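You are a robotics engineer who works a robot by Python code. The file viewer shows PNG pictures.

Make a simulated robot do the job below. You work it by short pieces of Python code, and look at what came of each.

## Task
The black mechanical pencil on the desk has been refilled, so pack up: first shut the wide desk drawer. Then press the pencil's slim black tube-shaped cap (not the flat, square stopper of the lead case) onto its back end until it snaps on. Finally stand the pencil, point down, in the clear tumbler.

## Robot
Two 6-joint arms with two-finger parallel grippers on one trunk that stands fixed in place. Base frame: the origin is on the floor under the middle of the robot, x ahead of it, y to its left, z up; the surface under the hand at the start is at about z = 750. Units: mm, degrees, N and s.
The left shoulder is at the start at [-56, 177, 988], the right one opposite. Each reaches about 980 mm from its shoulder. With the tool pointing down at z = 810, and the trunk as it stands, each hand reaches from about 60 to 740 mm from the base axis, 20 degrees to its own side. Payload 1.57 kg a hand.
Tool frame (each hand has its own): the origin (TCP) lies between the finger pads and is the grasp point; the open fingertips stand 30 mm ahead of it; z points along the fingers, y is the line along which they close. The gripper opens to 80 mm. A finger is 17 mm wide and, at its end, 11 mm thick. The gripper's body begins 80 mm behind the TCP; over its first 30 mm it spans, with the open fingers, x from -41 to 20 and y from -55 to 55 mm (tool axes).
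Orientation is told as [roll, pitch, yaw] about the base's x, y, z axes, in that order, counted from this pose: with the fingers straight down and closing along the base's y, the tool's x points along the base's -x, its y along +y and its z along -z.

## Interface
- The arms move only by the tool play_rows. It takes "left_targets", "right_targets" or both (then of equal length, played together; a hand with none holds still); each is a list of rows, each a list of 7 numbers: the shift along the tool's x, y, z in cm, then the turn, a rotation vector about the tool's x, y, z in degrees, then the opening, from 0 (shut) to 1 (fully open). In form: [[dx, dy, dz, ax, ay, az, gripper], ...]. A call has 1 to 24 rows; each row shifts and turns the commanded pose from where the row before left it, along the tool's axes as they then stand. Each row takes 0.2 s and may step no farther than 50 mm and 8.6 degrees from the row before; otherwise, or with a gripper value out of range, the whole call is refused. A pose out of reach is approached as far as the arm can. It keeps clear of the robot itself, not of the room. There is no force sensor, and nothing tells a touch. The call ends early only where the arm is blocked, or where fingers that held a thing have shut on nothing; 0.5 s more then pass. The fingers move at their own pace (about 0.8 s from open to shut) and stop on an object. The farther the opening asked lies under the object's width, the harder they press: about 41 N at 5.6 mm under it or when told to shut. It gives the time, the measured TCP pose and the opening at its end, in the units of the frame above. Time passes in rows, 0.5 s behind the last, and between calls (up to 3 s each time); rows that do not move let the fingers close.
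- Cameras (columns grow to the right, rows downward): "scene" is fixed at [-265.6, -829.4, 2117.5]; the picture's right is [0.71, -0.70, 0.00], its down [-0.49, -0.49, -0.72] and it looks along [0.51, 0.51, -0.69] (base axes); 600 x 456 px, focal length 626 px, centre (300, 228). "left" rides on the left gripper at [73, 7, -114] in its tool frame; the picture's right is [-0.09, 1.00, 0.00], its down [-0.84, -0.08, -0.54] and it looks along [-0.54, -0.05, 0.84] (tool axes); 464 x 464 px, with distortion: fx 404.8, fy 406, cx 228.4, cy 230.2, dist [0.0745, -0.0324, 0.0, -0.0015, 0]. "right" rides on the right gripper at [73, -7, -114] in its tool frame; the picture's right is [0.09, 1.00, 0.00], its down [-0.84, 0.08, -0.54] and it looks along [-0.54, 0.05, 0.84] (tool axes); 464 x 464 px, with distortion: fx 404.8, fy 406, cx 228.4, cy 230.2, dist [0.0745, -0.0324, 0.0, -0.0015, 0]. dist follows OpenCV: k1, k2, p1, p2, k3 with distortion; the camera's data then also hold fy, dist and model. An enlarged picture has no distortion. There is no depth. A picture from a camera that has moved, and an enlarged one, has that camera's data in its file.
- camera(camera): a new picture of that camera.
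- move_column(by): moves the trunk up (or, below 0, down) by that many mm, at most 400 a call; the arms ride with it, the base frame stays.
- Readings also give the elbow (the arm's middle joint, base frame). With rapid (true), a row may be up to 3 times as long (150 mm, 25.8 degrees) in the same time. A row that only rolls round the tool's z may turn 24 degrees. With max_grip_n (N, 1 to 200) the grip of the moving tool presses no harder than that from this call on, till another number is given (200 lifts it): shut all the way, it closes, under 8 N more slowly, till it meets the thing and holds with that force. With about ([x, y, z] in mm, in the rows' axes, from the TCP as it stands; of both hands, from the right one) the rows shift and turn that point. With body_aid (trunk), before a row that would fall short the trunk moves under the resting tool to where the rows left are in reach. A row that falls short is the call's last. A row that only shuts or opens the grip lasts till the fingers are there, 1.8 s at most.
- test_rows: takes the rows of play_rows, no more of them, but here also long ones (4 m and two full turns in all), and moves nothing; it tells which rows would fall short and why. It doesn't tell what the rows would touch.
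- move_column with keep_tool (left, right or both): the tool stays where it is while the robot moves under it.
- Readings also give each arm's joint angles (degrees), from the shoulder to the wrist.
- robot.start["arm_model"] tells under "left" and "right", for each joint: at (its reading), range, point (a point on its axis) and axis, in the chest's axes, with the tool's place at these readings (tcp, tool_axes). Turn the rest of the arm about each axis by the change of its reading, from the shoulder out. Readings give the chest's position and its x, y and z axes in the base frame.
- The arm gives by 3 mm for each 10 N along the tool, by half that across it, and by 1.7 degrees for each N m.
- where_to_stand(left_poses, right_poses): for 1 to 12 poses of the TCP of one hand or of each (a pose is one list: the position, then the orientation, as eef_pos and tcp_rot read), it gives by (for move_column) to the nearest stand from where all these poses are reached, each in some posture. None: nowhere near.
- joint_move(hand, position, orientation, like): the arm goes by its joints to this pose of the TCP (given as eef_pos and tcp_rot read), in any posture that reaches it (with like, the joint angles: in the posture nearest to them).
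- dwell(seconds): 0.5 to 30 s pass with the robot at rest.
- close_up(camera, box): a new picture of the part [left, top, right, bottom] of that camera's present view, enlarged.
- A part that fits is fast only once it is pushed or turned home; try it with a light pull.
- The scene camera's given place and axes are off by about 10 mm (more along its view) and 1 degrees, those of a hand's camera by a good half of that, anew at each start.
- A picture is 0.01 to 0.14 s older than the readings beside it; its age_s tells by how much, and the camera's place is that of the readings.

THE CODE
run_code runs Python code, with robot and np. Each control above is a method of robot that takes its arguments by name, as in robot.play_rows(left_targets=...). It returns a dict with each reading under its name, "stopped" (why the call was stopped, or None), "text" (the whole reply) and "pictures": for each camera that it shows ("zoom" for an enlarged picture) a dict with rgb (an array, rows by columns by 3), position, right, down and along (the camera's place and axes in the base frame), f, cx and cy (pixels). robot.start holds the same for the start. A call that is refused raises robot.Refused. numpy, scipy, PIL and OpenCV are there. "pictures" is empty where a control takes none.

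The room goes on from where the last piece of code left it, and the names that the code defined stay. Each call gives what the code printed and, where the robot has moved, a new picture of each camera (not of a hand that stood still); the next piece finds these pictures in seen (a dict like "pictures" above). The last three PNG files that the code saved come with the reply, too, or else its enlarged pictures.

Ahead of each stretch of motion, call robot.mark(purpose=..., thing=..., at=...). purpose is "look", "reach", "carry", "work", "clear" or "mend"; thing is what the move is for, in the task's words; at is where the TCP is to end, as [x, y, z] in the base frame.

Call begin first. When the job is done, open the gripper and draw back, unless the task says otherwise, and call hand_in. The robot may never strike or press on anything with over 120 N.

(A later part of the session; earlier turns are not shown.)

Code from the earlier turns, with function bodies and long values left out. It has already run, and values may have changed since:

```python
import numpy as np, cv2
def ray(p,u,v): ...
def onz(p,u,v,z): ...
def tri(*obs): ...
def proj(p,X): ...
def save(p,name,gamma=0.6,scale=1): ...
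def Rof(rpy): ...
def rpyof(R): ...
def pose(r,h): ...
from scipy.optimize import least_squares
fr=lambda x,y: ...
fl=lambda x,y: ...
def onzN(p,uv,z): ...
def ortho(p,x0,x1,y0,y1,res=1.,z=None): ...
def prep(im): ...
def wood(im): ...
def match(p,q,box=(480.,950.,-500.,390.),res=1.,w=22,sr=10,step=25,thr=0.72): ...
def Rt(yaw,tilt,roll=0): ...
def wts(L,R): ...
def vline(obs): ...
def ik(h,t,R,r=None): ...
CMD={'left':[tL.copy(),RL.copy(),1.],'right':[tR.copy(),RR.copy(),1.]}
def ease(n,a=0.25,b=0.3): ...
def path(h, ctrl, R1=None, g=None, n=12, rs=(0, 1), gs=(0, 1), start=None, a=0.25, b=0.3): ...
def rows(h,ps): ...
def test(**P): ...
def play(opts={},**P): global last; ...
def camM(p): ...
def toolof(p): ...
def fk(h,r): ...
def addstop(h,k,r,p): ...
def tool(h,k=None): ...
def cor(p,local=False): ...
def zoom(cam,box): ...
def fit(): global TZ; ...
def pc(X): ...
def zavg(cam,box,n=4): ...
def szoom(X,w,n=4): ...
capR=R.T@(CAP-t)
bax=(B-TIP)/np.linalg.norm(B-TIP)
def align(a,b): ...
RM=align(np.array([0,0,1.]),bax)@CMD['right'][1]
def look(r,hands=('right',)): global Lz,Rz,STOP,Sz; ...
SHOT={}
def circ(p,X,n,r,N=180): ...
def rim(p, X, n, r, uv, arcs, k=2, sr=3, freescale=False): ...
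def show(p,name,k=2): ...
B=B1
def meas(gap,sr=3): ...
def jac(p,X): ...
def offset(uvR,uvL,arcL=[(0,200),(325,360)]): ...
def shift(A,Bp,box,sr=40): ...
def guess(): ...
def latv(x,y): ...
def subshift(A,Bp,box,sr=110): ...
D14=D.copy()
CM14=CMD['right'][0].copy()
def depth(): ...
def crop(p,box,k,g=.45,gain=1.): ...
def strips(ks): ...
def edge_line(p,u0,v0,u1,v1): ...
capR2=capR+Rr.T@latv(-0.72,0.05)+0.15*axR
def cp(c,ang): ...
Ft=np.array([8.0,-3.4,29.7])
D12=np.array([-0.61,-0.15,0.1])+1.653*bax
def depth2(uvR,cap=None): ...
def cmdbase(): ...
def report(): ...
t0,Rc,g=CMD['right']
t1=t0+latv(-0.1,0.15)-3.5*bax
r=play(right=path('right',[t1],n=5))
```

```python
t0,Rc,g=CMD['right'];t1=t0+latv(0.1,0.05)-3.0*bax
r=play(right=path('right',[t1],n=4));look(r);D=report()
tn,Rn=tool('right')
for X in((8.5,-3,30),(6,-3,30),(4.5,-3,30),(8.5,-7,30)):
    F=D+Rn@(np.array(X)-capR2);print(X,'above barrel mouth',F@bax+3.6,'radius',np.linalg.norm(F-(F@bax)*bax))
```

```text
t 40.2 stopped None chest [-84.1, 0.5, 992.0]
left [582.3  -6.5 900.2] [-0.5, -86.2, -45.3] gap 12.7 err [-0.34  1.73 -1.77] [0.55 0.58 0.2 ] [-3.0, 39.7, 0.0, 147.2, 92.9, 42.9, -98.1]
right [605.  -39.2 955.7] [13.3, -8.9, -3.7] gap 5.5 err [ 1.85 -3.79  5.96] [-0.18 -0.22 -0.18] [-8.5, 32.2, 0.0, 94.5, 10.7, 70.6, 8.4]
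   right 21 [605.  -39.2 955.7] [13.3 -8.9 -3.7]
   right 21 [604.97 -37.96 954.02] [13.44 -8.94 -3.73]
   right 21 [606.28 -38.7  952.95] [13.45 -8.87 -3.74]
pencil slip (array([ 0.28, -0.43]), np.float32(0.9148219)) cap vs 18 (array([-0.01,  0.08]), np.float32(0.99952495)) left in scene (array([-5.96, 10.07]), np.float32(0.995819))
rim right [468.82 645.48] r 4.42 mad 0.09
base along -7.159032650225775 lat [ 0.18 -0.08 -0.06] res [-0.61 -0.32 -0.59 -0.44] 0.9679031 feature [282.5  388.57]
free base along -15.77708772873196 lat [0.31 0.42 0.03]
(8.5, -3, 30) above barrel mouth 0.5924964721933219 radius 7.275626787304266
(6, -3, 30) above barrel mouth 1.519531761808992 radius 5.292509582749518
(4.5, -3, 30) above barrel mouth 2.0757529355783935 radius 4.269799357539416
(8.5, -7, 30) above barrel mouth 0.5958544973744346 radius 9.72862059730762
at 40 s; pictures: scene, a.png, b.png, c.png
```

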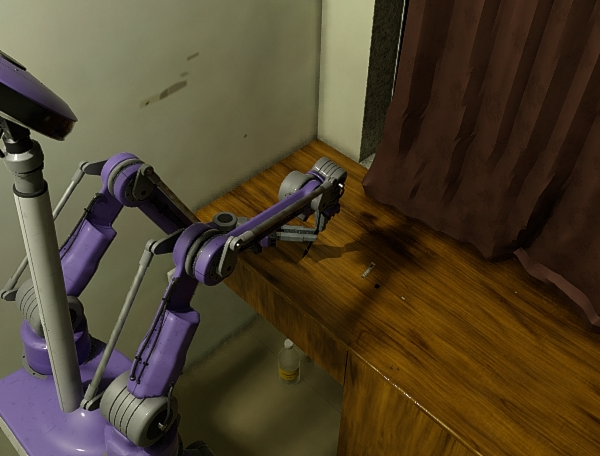

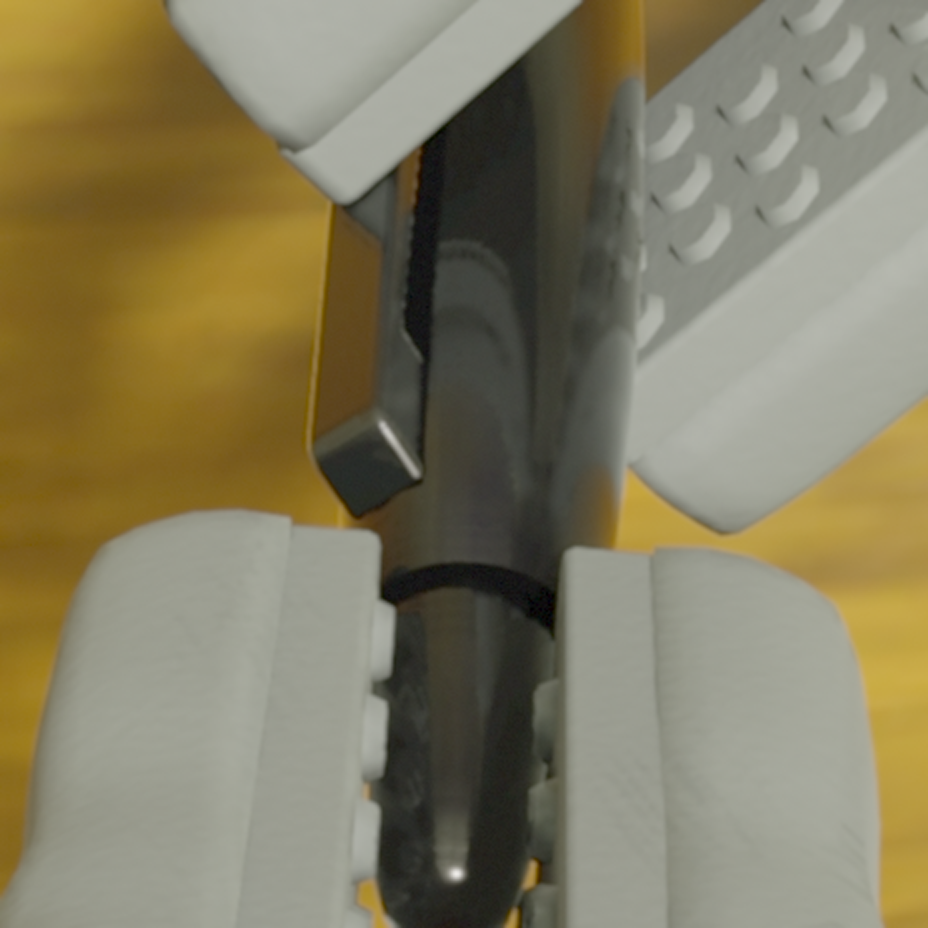

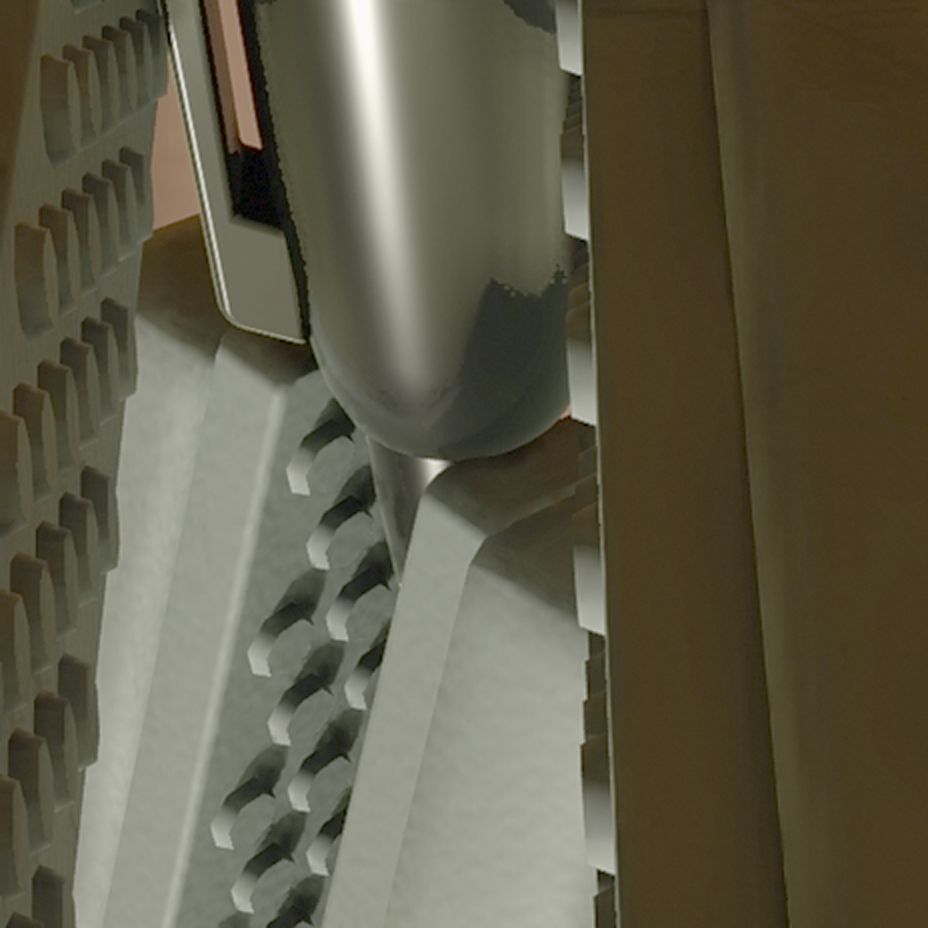

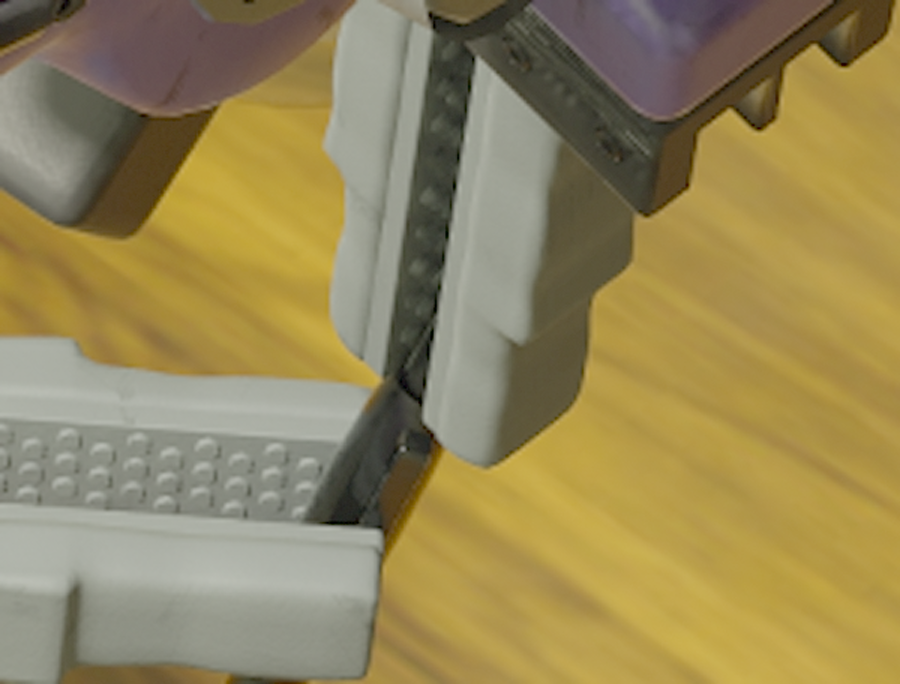

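```python
t0,Rc,g=CMD['right'];t1=t0+latv(-0.15,-0.45)+10.2*bax
robot.mark(purpose='work',thing='slim black tube-shaped cap (light pull)',at=[float(v) for v in t1.round()])
r=play(right=path('right',[t1],n=6,b=.6));look(r);D=report()
```

```text
t 41.6 stopped None chest [-84.1, 0.5, 992.0]
left [581.1  -7.9 902.9] [-2.0, -86.7, -44.0] gap 12.7 err [-1.54  0.33  0.93] [0.13 0.29 0.  ] [-3.1, 39.8, 0.0, 147.1, 93.8, 42.9, -98.7]
right [605.7 -39.  959.2] [13.4, -8.7, -3.6] gap 5.5 err [ 0.54 -0.79 -0.15] [-0.07 -0.02 -0.07] [-8.4, 32.4, 0.0, 93.4, 10.7, 70.8, 8.2]
   right 22 [605.7 -39.  959.2] [13.4 -8.7 -3.6]
   right 22 [606.49 -38.87 959.82] [13.31 -8.79 -3.47]
   right 22 [607.95 -39.7  957.94] [13.37 -8.73 -3.59]
pencil slip (array([ 0.12, -0.39]), np.float32(0.9391715)) cap vs 18 (array([0.04, 0.03]), np.float32(0.9996457)) left in scene (array([0.25, 1.33]), np.float32(0.99453557))
rim right [472.55 595.24] r 4.42 mad 0.1
base along -4.640403930940916 lat [ 0.42 -0.07 -0.11] res [-0.93 -0.48 -0.91 -0.66] 0.98679405 feature [295.49 429.75]
free base along -5.577087728731954 lat [ 0.16 -0.03 -0.04]
at 42 s; pictures: scene, right, a.png, b.png, c.png
```

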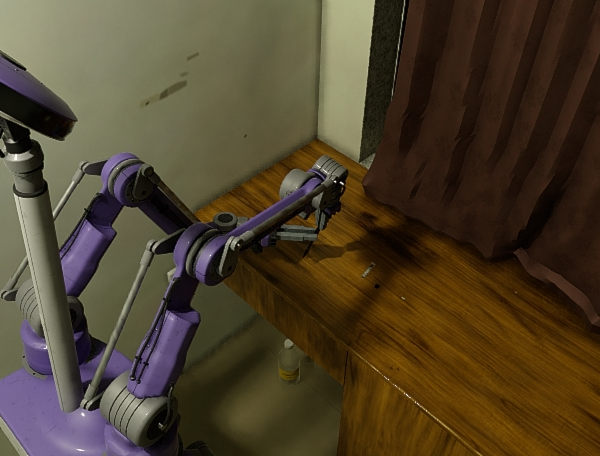

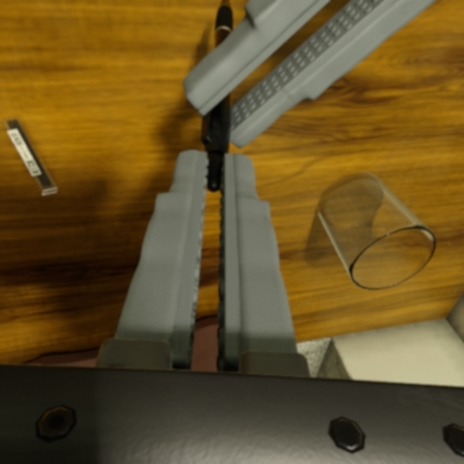

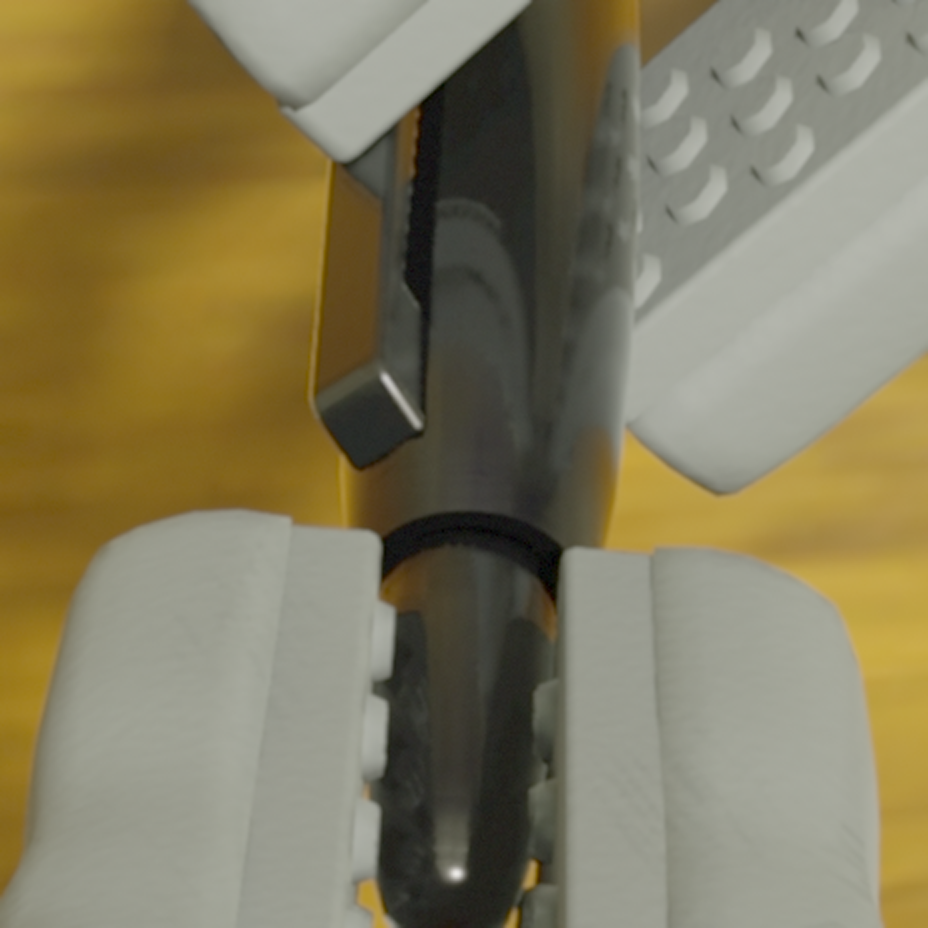

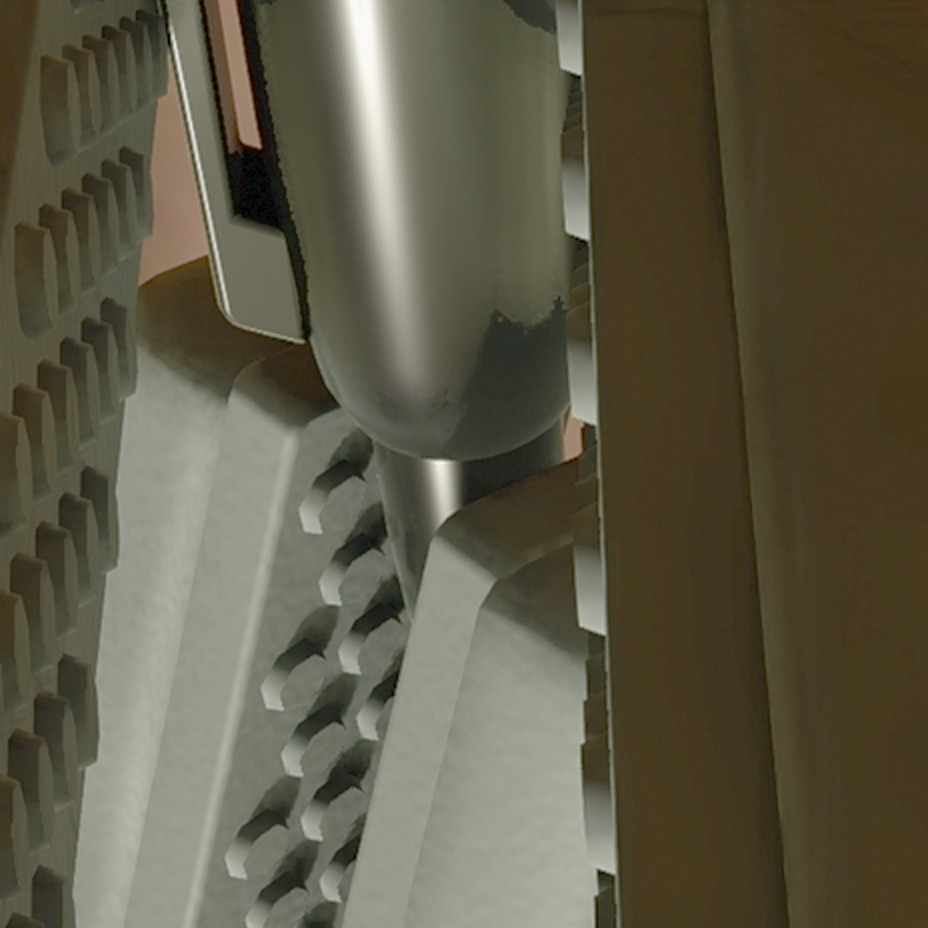

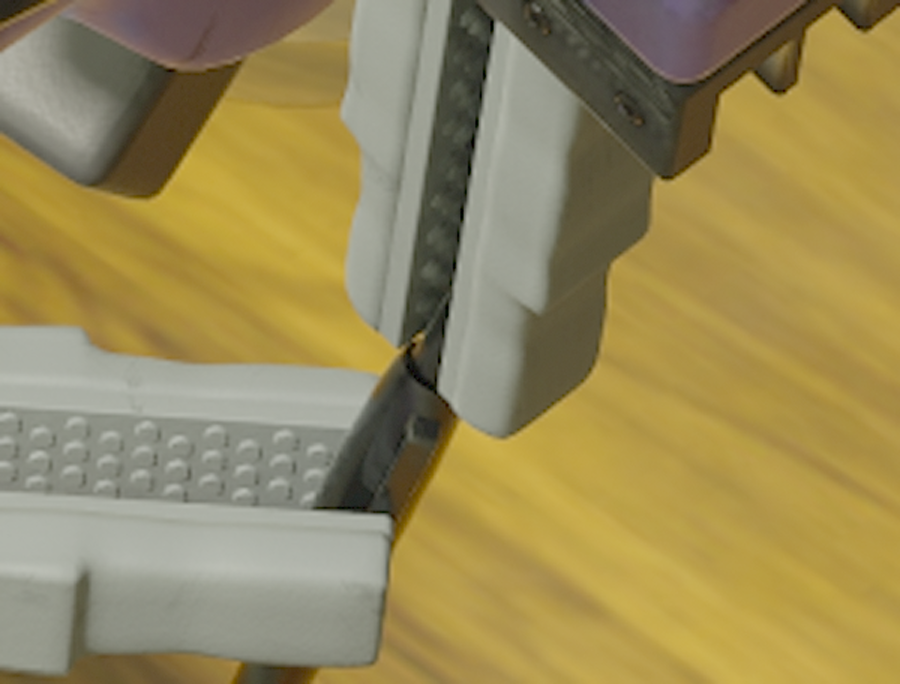

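```python
t0,Rc,g=CMD['right'];t1=t0+2.2*bax
r=play(right=path('right',[t1],n=3,b=.6));look(r);D=report()
```

```text
t 42.3 stopped None chest [-84.0, 0.5, 992.0]
left [581.4  -8.2 903.1] [-2.0, -86.9, -44.0] gap 12.7 err [-1.24  0.03  1.13] [-0.    0.15  0.  ] [-3.1, 39.8, 0.0, 147.1, 93.9, 42.9, -98.8]
right [607.3 -39.9 960.3] [13.4, -8.6, -3.6] gap 5.5 err [ 1.67 -1.19 -1.14] [-0.06  0.08 -0.07] [-8.3, 32.5, 0.0, 93.1, 10.8, 71.0, 8.1]
   right 23 [607.3 -39.9 960.3] [13.4 -8.6 -3.6]
   right 23 [607.37 -41.05 961.58] [13.33 -8.7  -3.55]
   right 23 [608.28 -40.47 959.01] [13.4  -8.53 -3.57]
pencil slip (array([ 0.11, -0.45]), np.float32(0.9513424)) cap vs 18 (array([ 0.06, -0.  ]), np.float32(0.99957013)) left in scene (array([ 2.83, -0.32]), np.float32(0.99729544))
rim right [478.21 578.22] r 4.42 mad 0.1
base along -3.8332835744167637 lat [ 0.57 -0.23 -0.18] res [-1.03 -0.52 -1.   -0.73] 0.9925483 feature [297.98 439.19]
free base along -3.3770877287319645 lat [ 0.16 -0.03 -0.04]
at 42 s; pictures: scene, a.png, b.png, c.png
```

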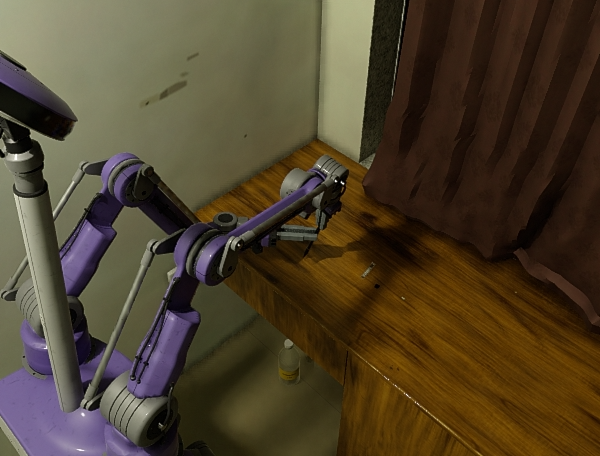

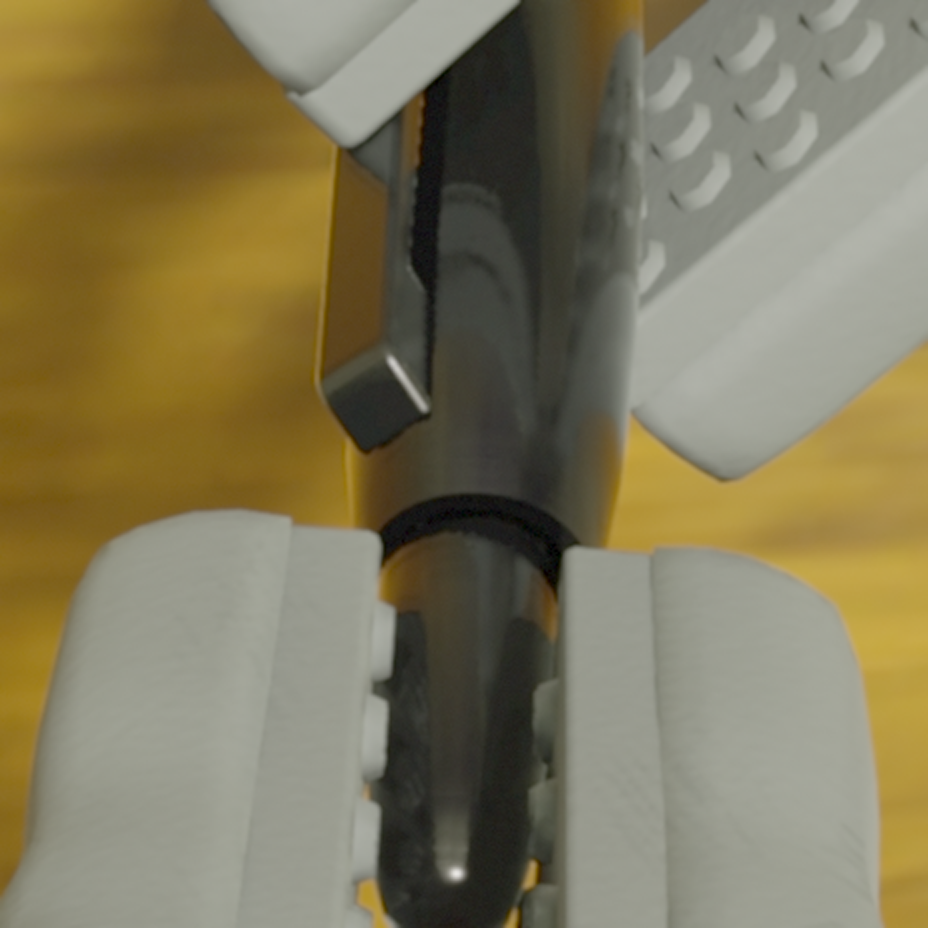

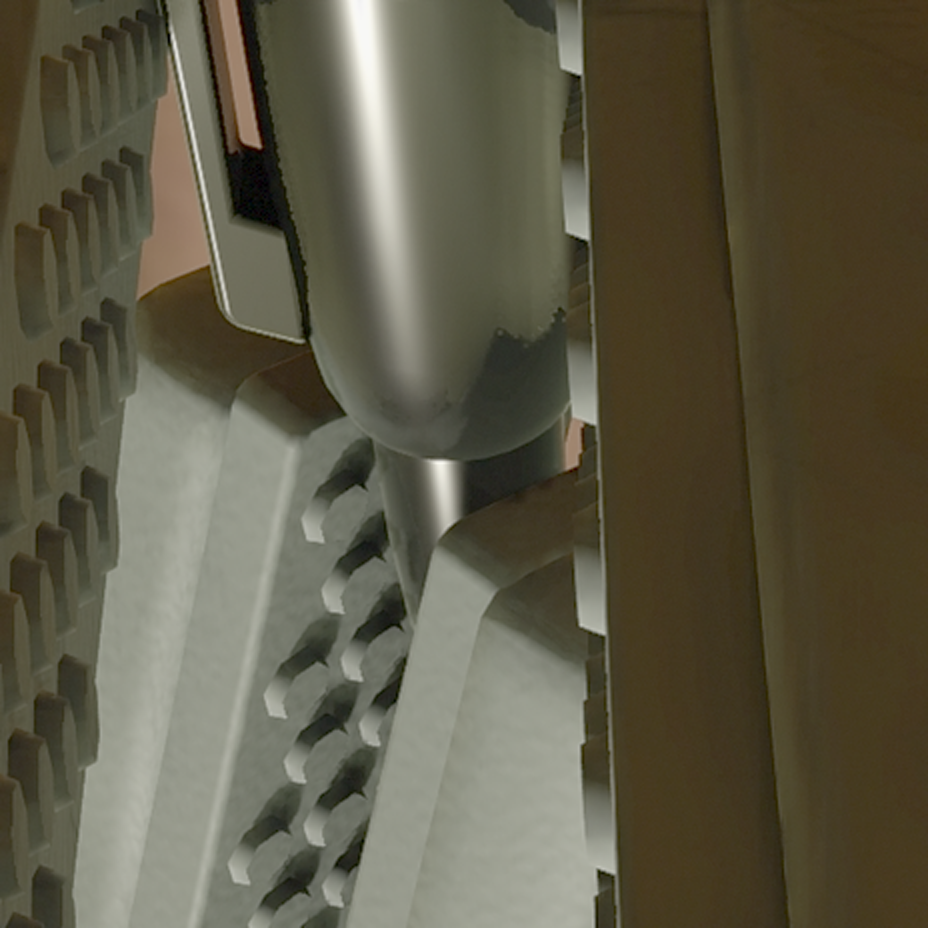

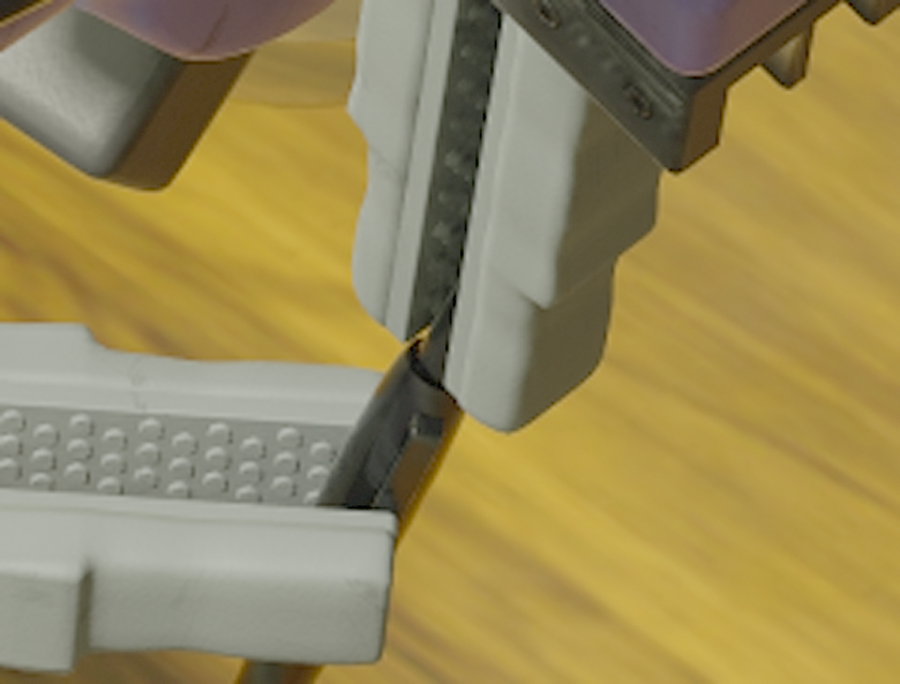

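```python
t0,Rc,g=CMD['right'];t1=t0+0.8*bax+latv(-0.5,0.35)
r=play(right=path('right',[t1],n=2,b=.6));look(r);D=report()
print('right hand in scene vs 23',subshift(SHOT[23][2],Sz,(620,380,820,580),20))
```

```text
t 42.8 stopped None chest [-84.0, 0.5, 992.0]
left [581.3  -8.1 903. ] [-1.7, -86.8, -44.3] gap 12.7 err [-1.34  0.13  1.03] [0.08 0.21 0.  ] [-3.1, 39.8, 0.0, 147.1, 93.9, 42.9, -98.8]
right [607.2 -39.8 960.4] [13.4, -8.6, -3.6] gap 5.5 err [ 1.9  -1.25 -2.  ] [-0.06  0.08 -0.07] [-8.3, 32.5, 0.0, 93.1, 10.8, 70.9, 8.1]
   right 24 [607.2 -39.8 960.4] [13.4 -8.6 -3.6]
   right 24 [607.33 -41.05 961.74] [13.34 -8.73 -3.56]
   right 24 [608.65 -40.44 959.08] [13.42 -8.63 -3.59]
pencil slip (array([ 0.09, -0.45]), np.float32(0.96003395)) cap vs 18 (array([0.09, 0.  ]), np.float32(0.9994884)) left in scene (array([1.81, 0.32]), np.float32(0.99649304))
rim right [478.65 571.23] r 4.42 mad 0.11
base along -3.4954082974511933 lat [ 0.61 -0.24 -0.19] res [-0.97 -0.49 -0.94 -0.68] 0.9903067 feature [299.48 444.16]
free base along -2.5770877287319567 lat [-0.34  0.32  0.15]
right hand in scene vs 23 (array([ 1.13, -1.56]), np.float32(0.9977249))
at 43 s; pictures: scene, a.png, b.png, c.png
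```

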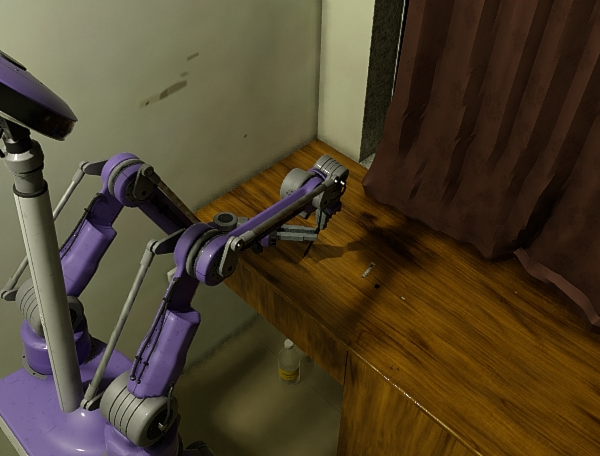

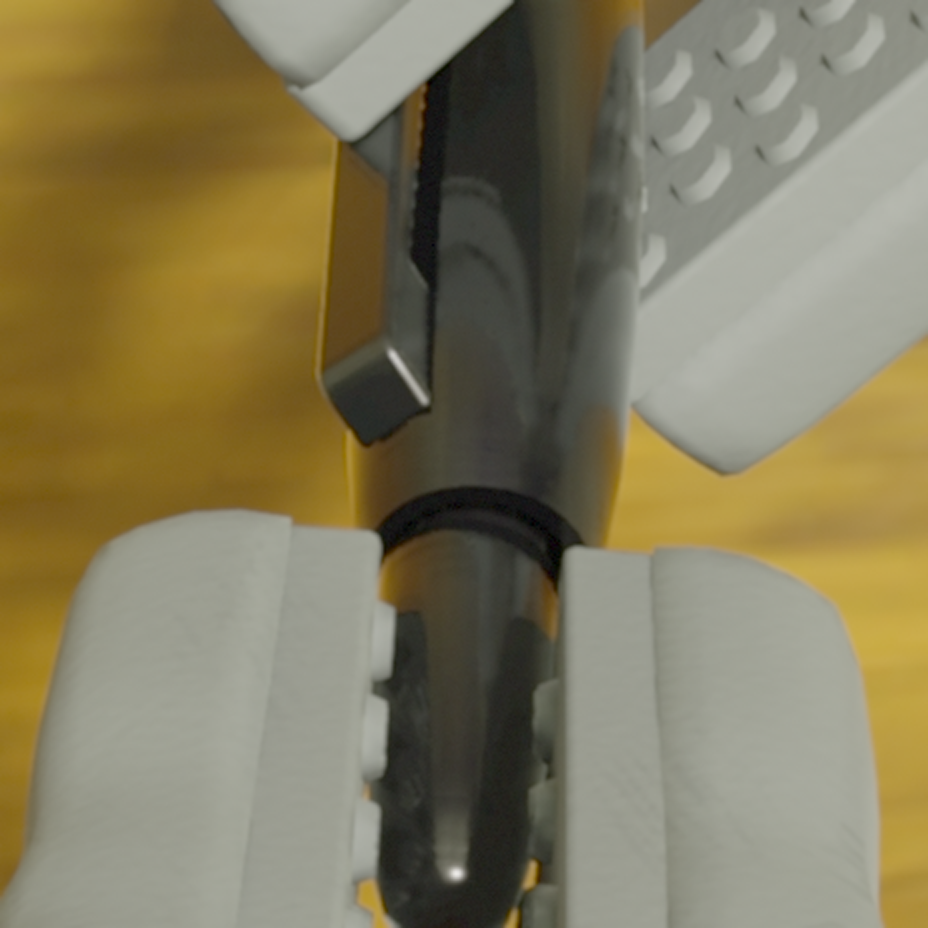

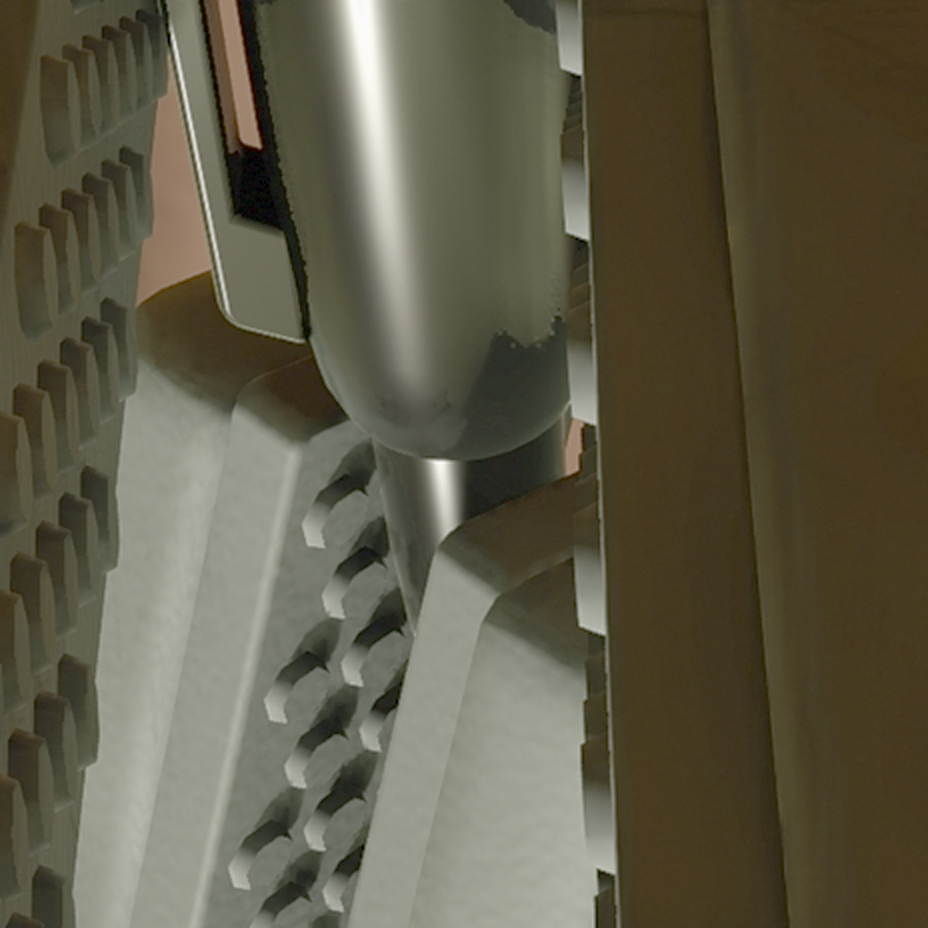

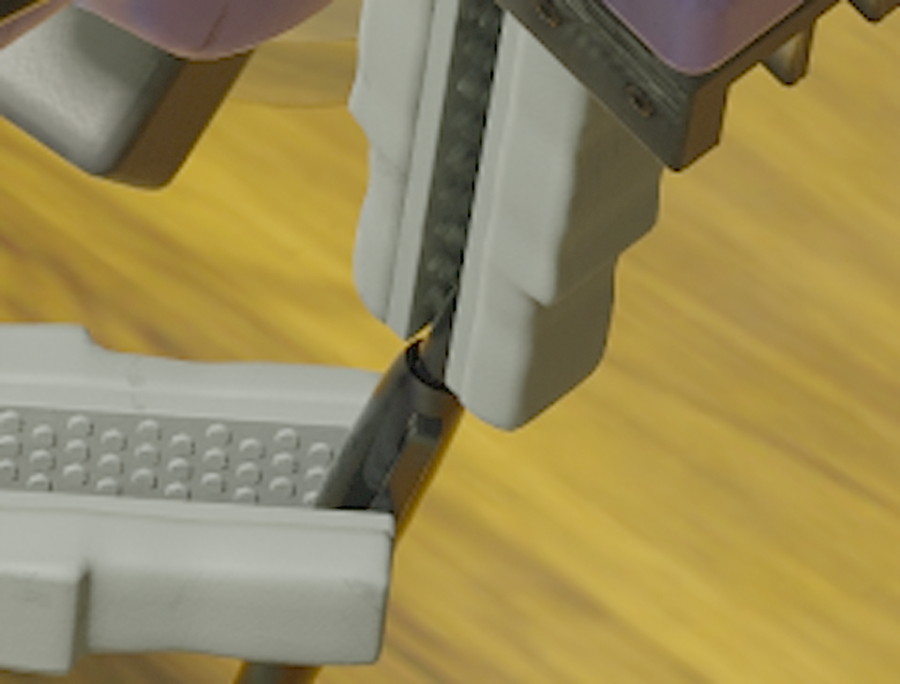

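```python
for k in range(10,25):print(k,subshift(SHOT[13][2],SHOT[k][2],(200,640,460,860),20)[0],SHOT[k][2]['cx'],SHOT[k][2]['cy'])
t0,Rc,g=CMD['right'];t1=t0+1.3*bax
r=play(right=path('right',[t1],n=3,b=.6));look(r);D=report()
print('right hand in scene vs 24',subshift(SHOT[24][2],Sz,(620,380,820,580),20))
```

```text
10 [ 1.16 -0.39] 3.0 250.5
11 [-0.01 -0.16] 1.5 250.5
12 [-0.05 -0.06] 1.5 250.5
13 [ 0.01 -0.  ] 1.5 250.5
14 [-0.48 -0.26] 1.5 250.5
15 [-3.38  4.75] 1.5 250.5
16 [-5.32 10.35] 1.5 250.5
17 [ 0.26 -0.83] 1.5 250.5
18 [0.57 2.69] 1.5 250.5
19 [-0.97  3.86] 1.5 250.5
20 [-3.98  6.9 ] 1.5 250.5
21 [-5.96 10.07] 1.5 250.5
22 [0.25 1.33] 1.5 250.5
23 [ 2.83 -0.32] 1.5 250.5
24 [1.81 0.32] 1.5 250.5
t 43.5 stopped None chest [-84.0, 0.5, 992.0]
left [581.   -7.8 903.1] [-1.8, -86.8, -44.1] gap 12.7 err [-1.64  0.43  1.13] [0.07 0.21 0.1 ] [-3.1, 39.8, 0.0, 147.2, 94.0, 43.0, -98.8]
right [606.  -40.3 961.3] [13.3, -8.7, -3.6] gap 5.5 err [ 0.43 -1.45 -2.33] [-0.17 -0.02 -0.08] [-8.4, 32.3, 0.0, 92.9, 10.7, 70.9, 8.3]
   right 25 [606.  -40.3 961.3] [13.3 -8.7 -3.6]
   right 25 [605.9  -40.14 962.36] [13.3  -8.63 -3.63]
   right 25 [607.77 -39.78 960.97] [13.36 -8.61 -3.66]
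pencil slip (array([ 0.02, -0.12]), np.float32(0.99960095)) cap vs 18 (array([0.06, 0.03]), np.float32(0.999557)) left in scene (array([0.25, 0.02]), np.float32(0.99935544))
rim right [466.68 560.1 ] r 4.42 mad 0.1
base along -2.239719292833726 lat [-0.04  0.2   0.06] res [-0.69 -0.35 -0.67 -0.48] 0.9905732 feature [297.9  483.27]
free base along -1.2770877287319535 lat [-0.34  0.32  0.15]
right hand in scene vs 24 (array([-2.56, -4.78]), np.float32(0.9958059))
at 44 s; pictures: scene, a.png, b.png, c.png
```

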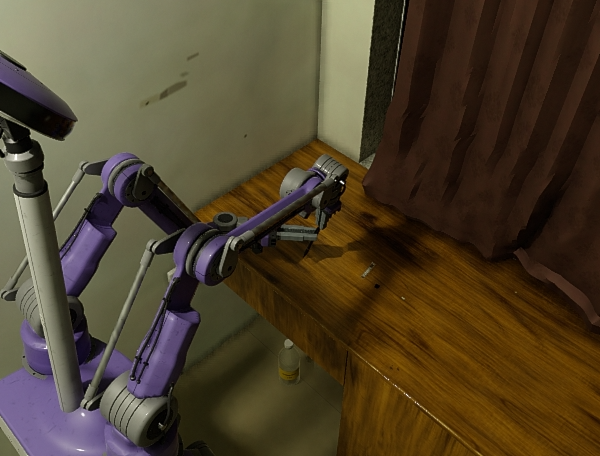

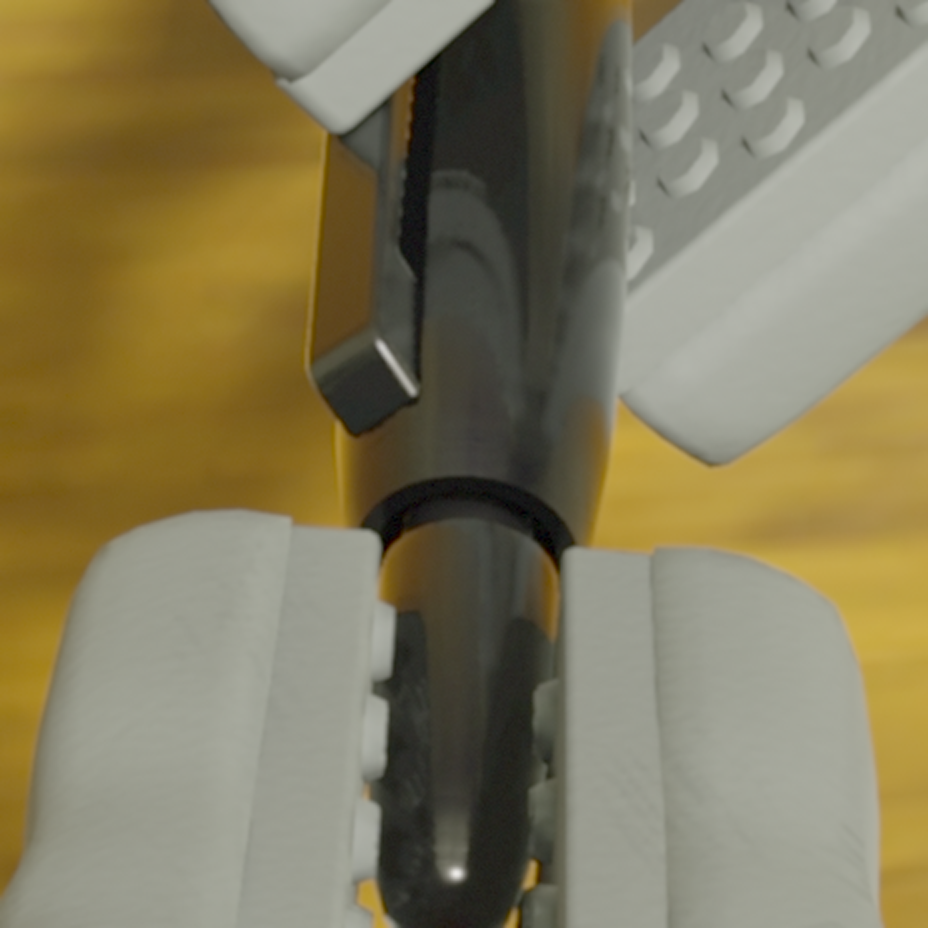

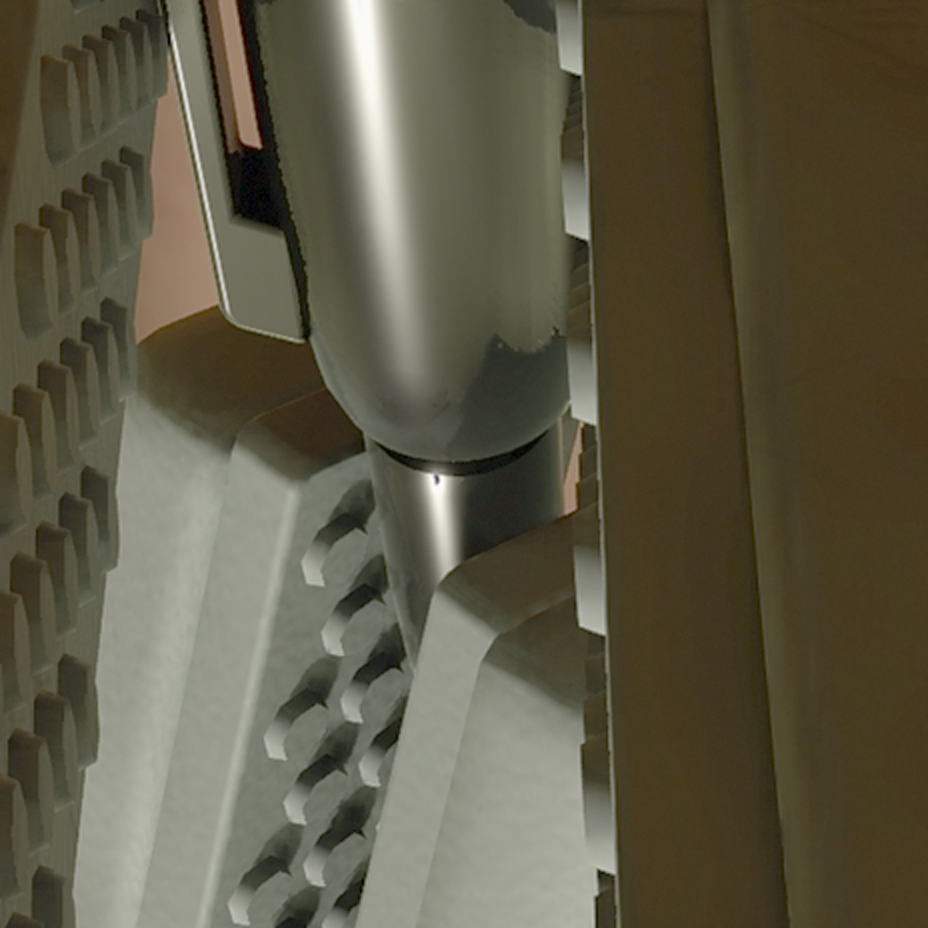

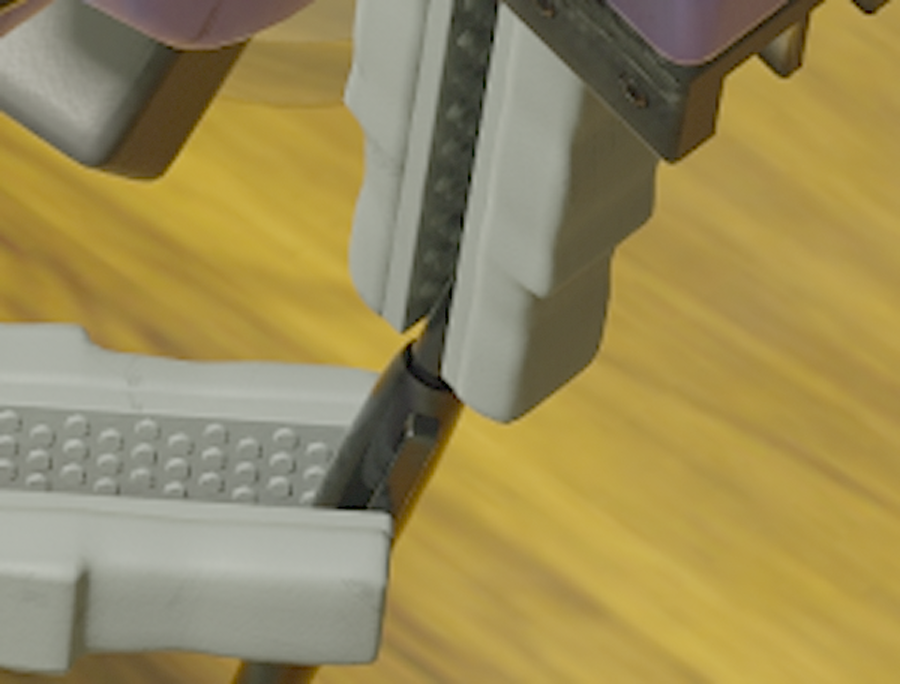

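```python
t0,Rc,g=CMD['right'];t1=t0+9.0*bax+latv(0.15,-0.15)
robot.mark(purpose='mend',thing='slim black tube-shaped cap',at=[float(v) for v in t1.round()])
r=play(right=path('right',[t1],n=4,a=.4,b=.6));look(r);D=report()
```

```text
t 44.6 stopped None chest [-84.0, 0.5, 992.0]
left [581.1  -7.8 903.1] [-1.8, -86.8, -44.2] gap 12.7 err [-1.54  0.43  1.13] [0.07 0.21 0.  ] [-3.1, 39.8, 0.0, 147.2, 94.0, 43.0, -98.8]
right [607.5 -43.6 969.6] [13.4, -8.6, -3.6] gap 5.5 err [-0.13 -2.53 -2.51] [-0.06  0.08 -0.07] [-8.2, 32.4, 0.0, 91.2, 10.8, 70.9, 8.0]
   right 26 [607.5 -43.6 969.6] [13.4 -8.6 -3.6]
   right 26 [608.12 -41.56 971.8 ] [13.3  -8.72 -3.58]
   right 26 [610.34 -41.61 969.84] [13.39 -8.66 -3.59]
pencil slip (array([ 0.05, -0.17]), np.float32(0.9991669)) cap vs 18 (array([ 0.12, -0.03]), np.float32(0.99929535)) left in scene (array([ 0.04, -0.11]), np.float32(0.9995142))
rim right [480.37 384.51] r 4.42 mad 0.1
base along 7.5848863642967315 lat [ 0.31  0.1  -0.05] res [-0.5  -0.24 -0.48 -0.34] 0.9886092 feature [327.92 637.39]
free base along 7.7229122712679725 lat [-0.19  0.17  0.08]
at 45 s; pictures: scene, right, a.png, b.png, c.png
```

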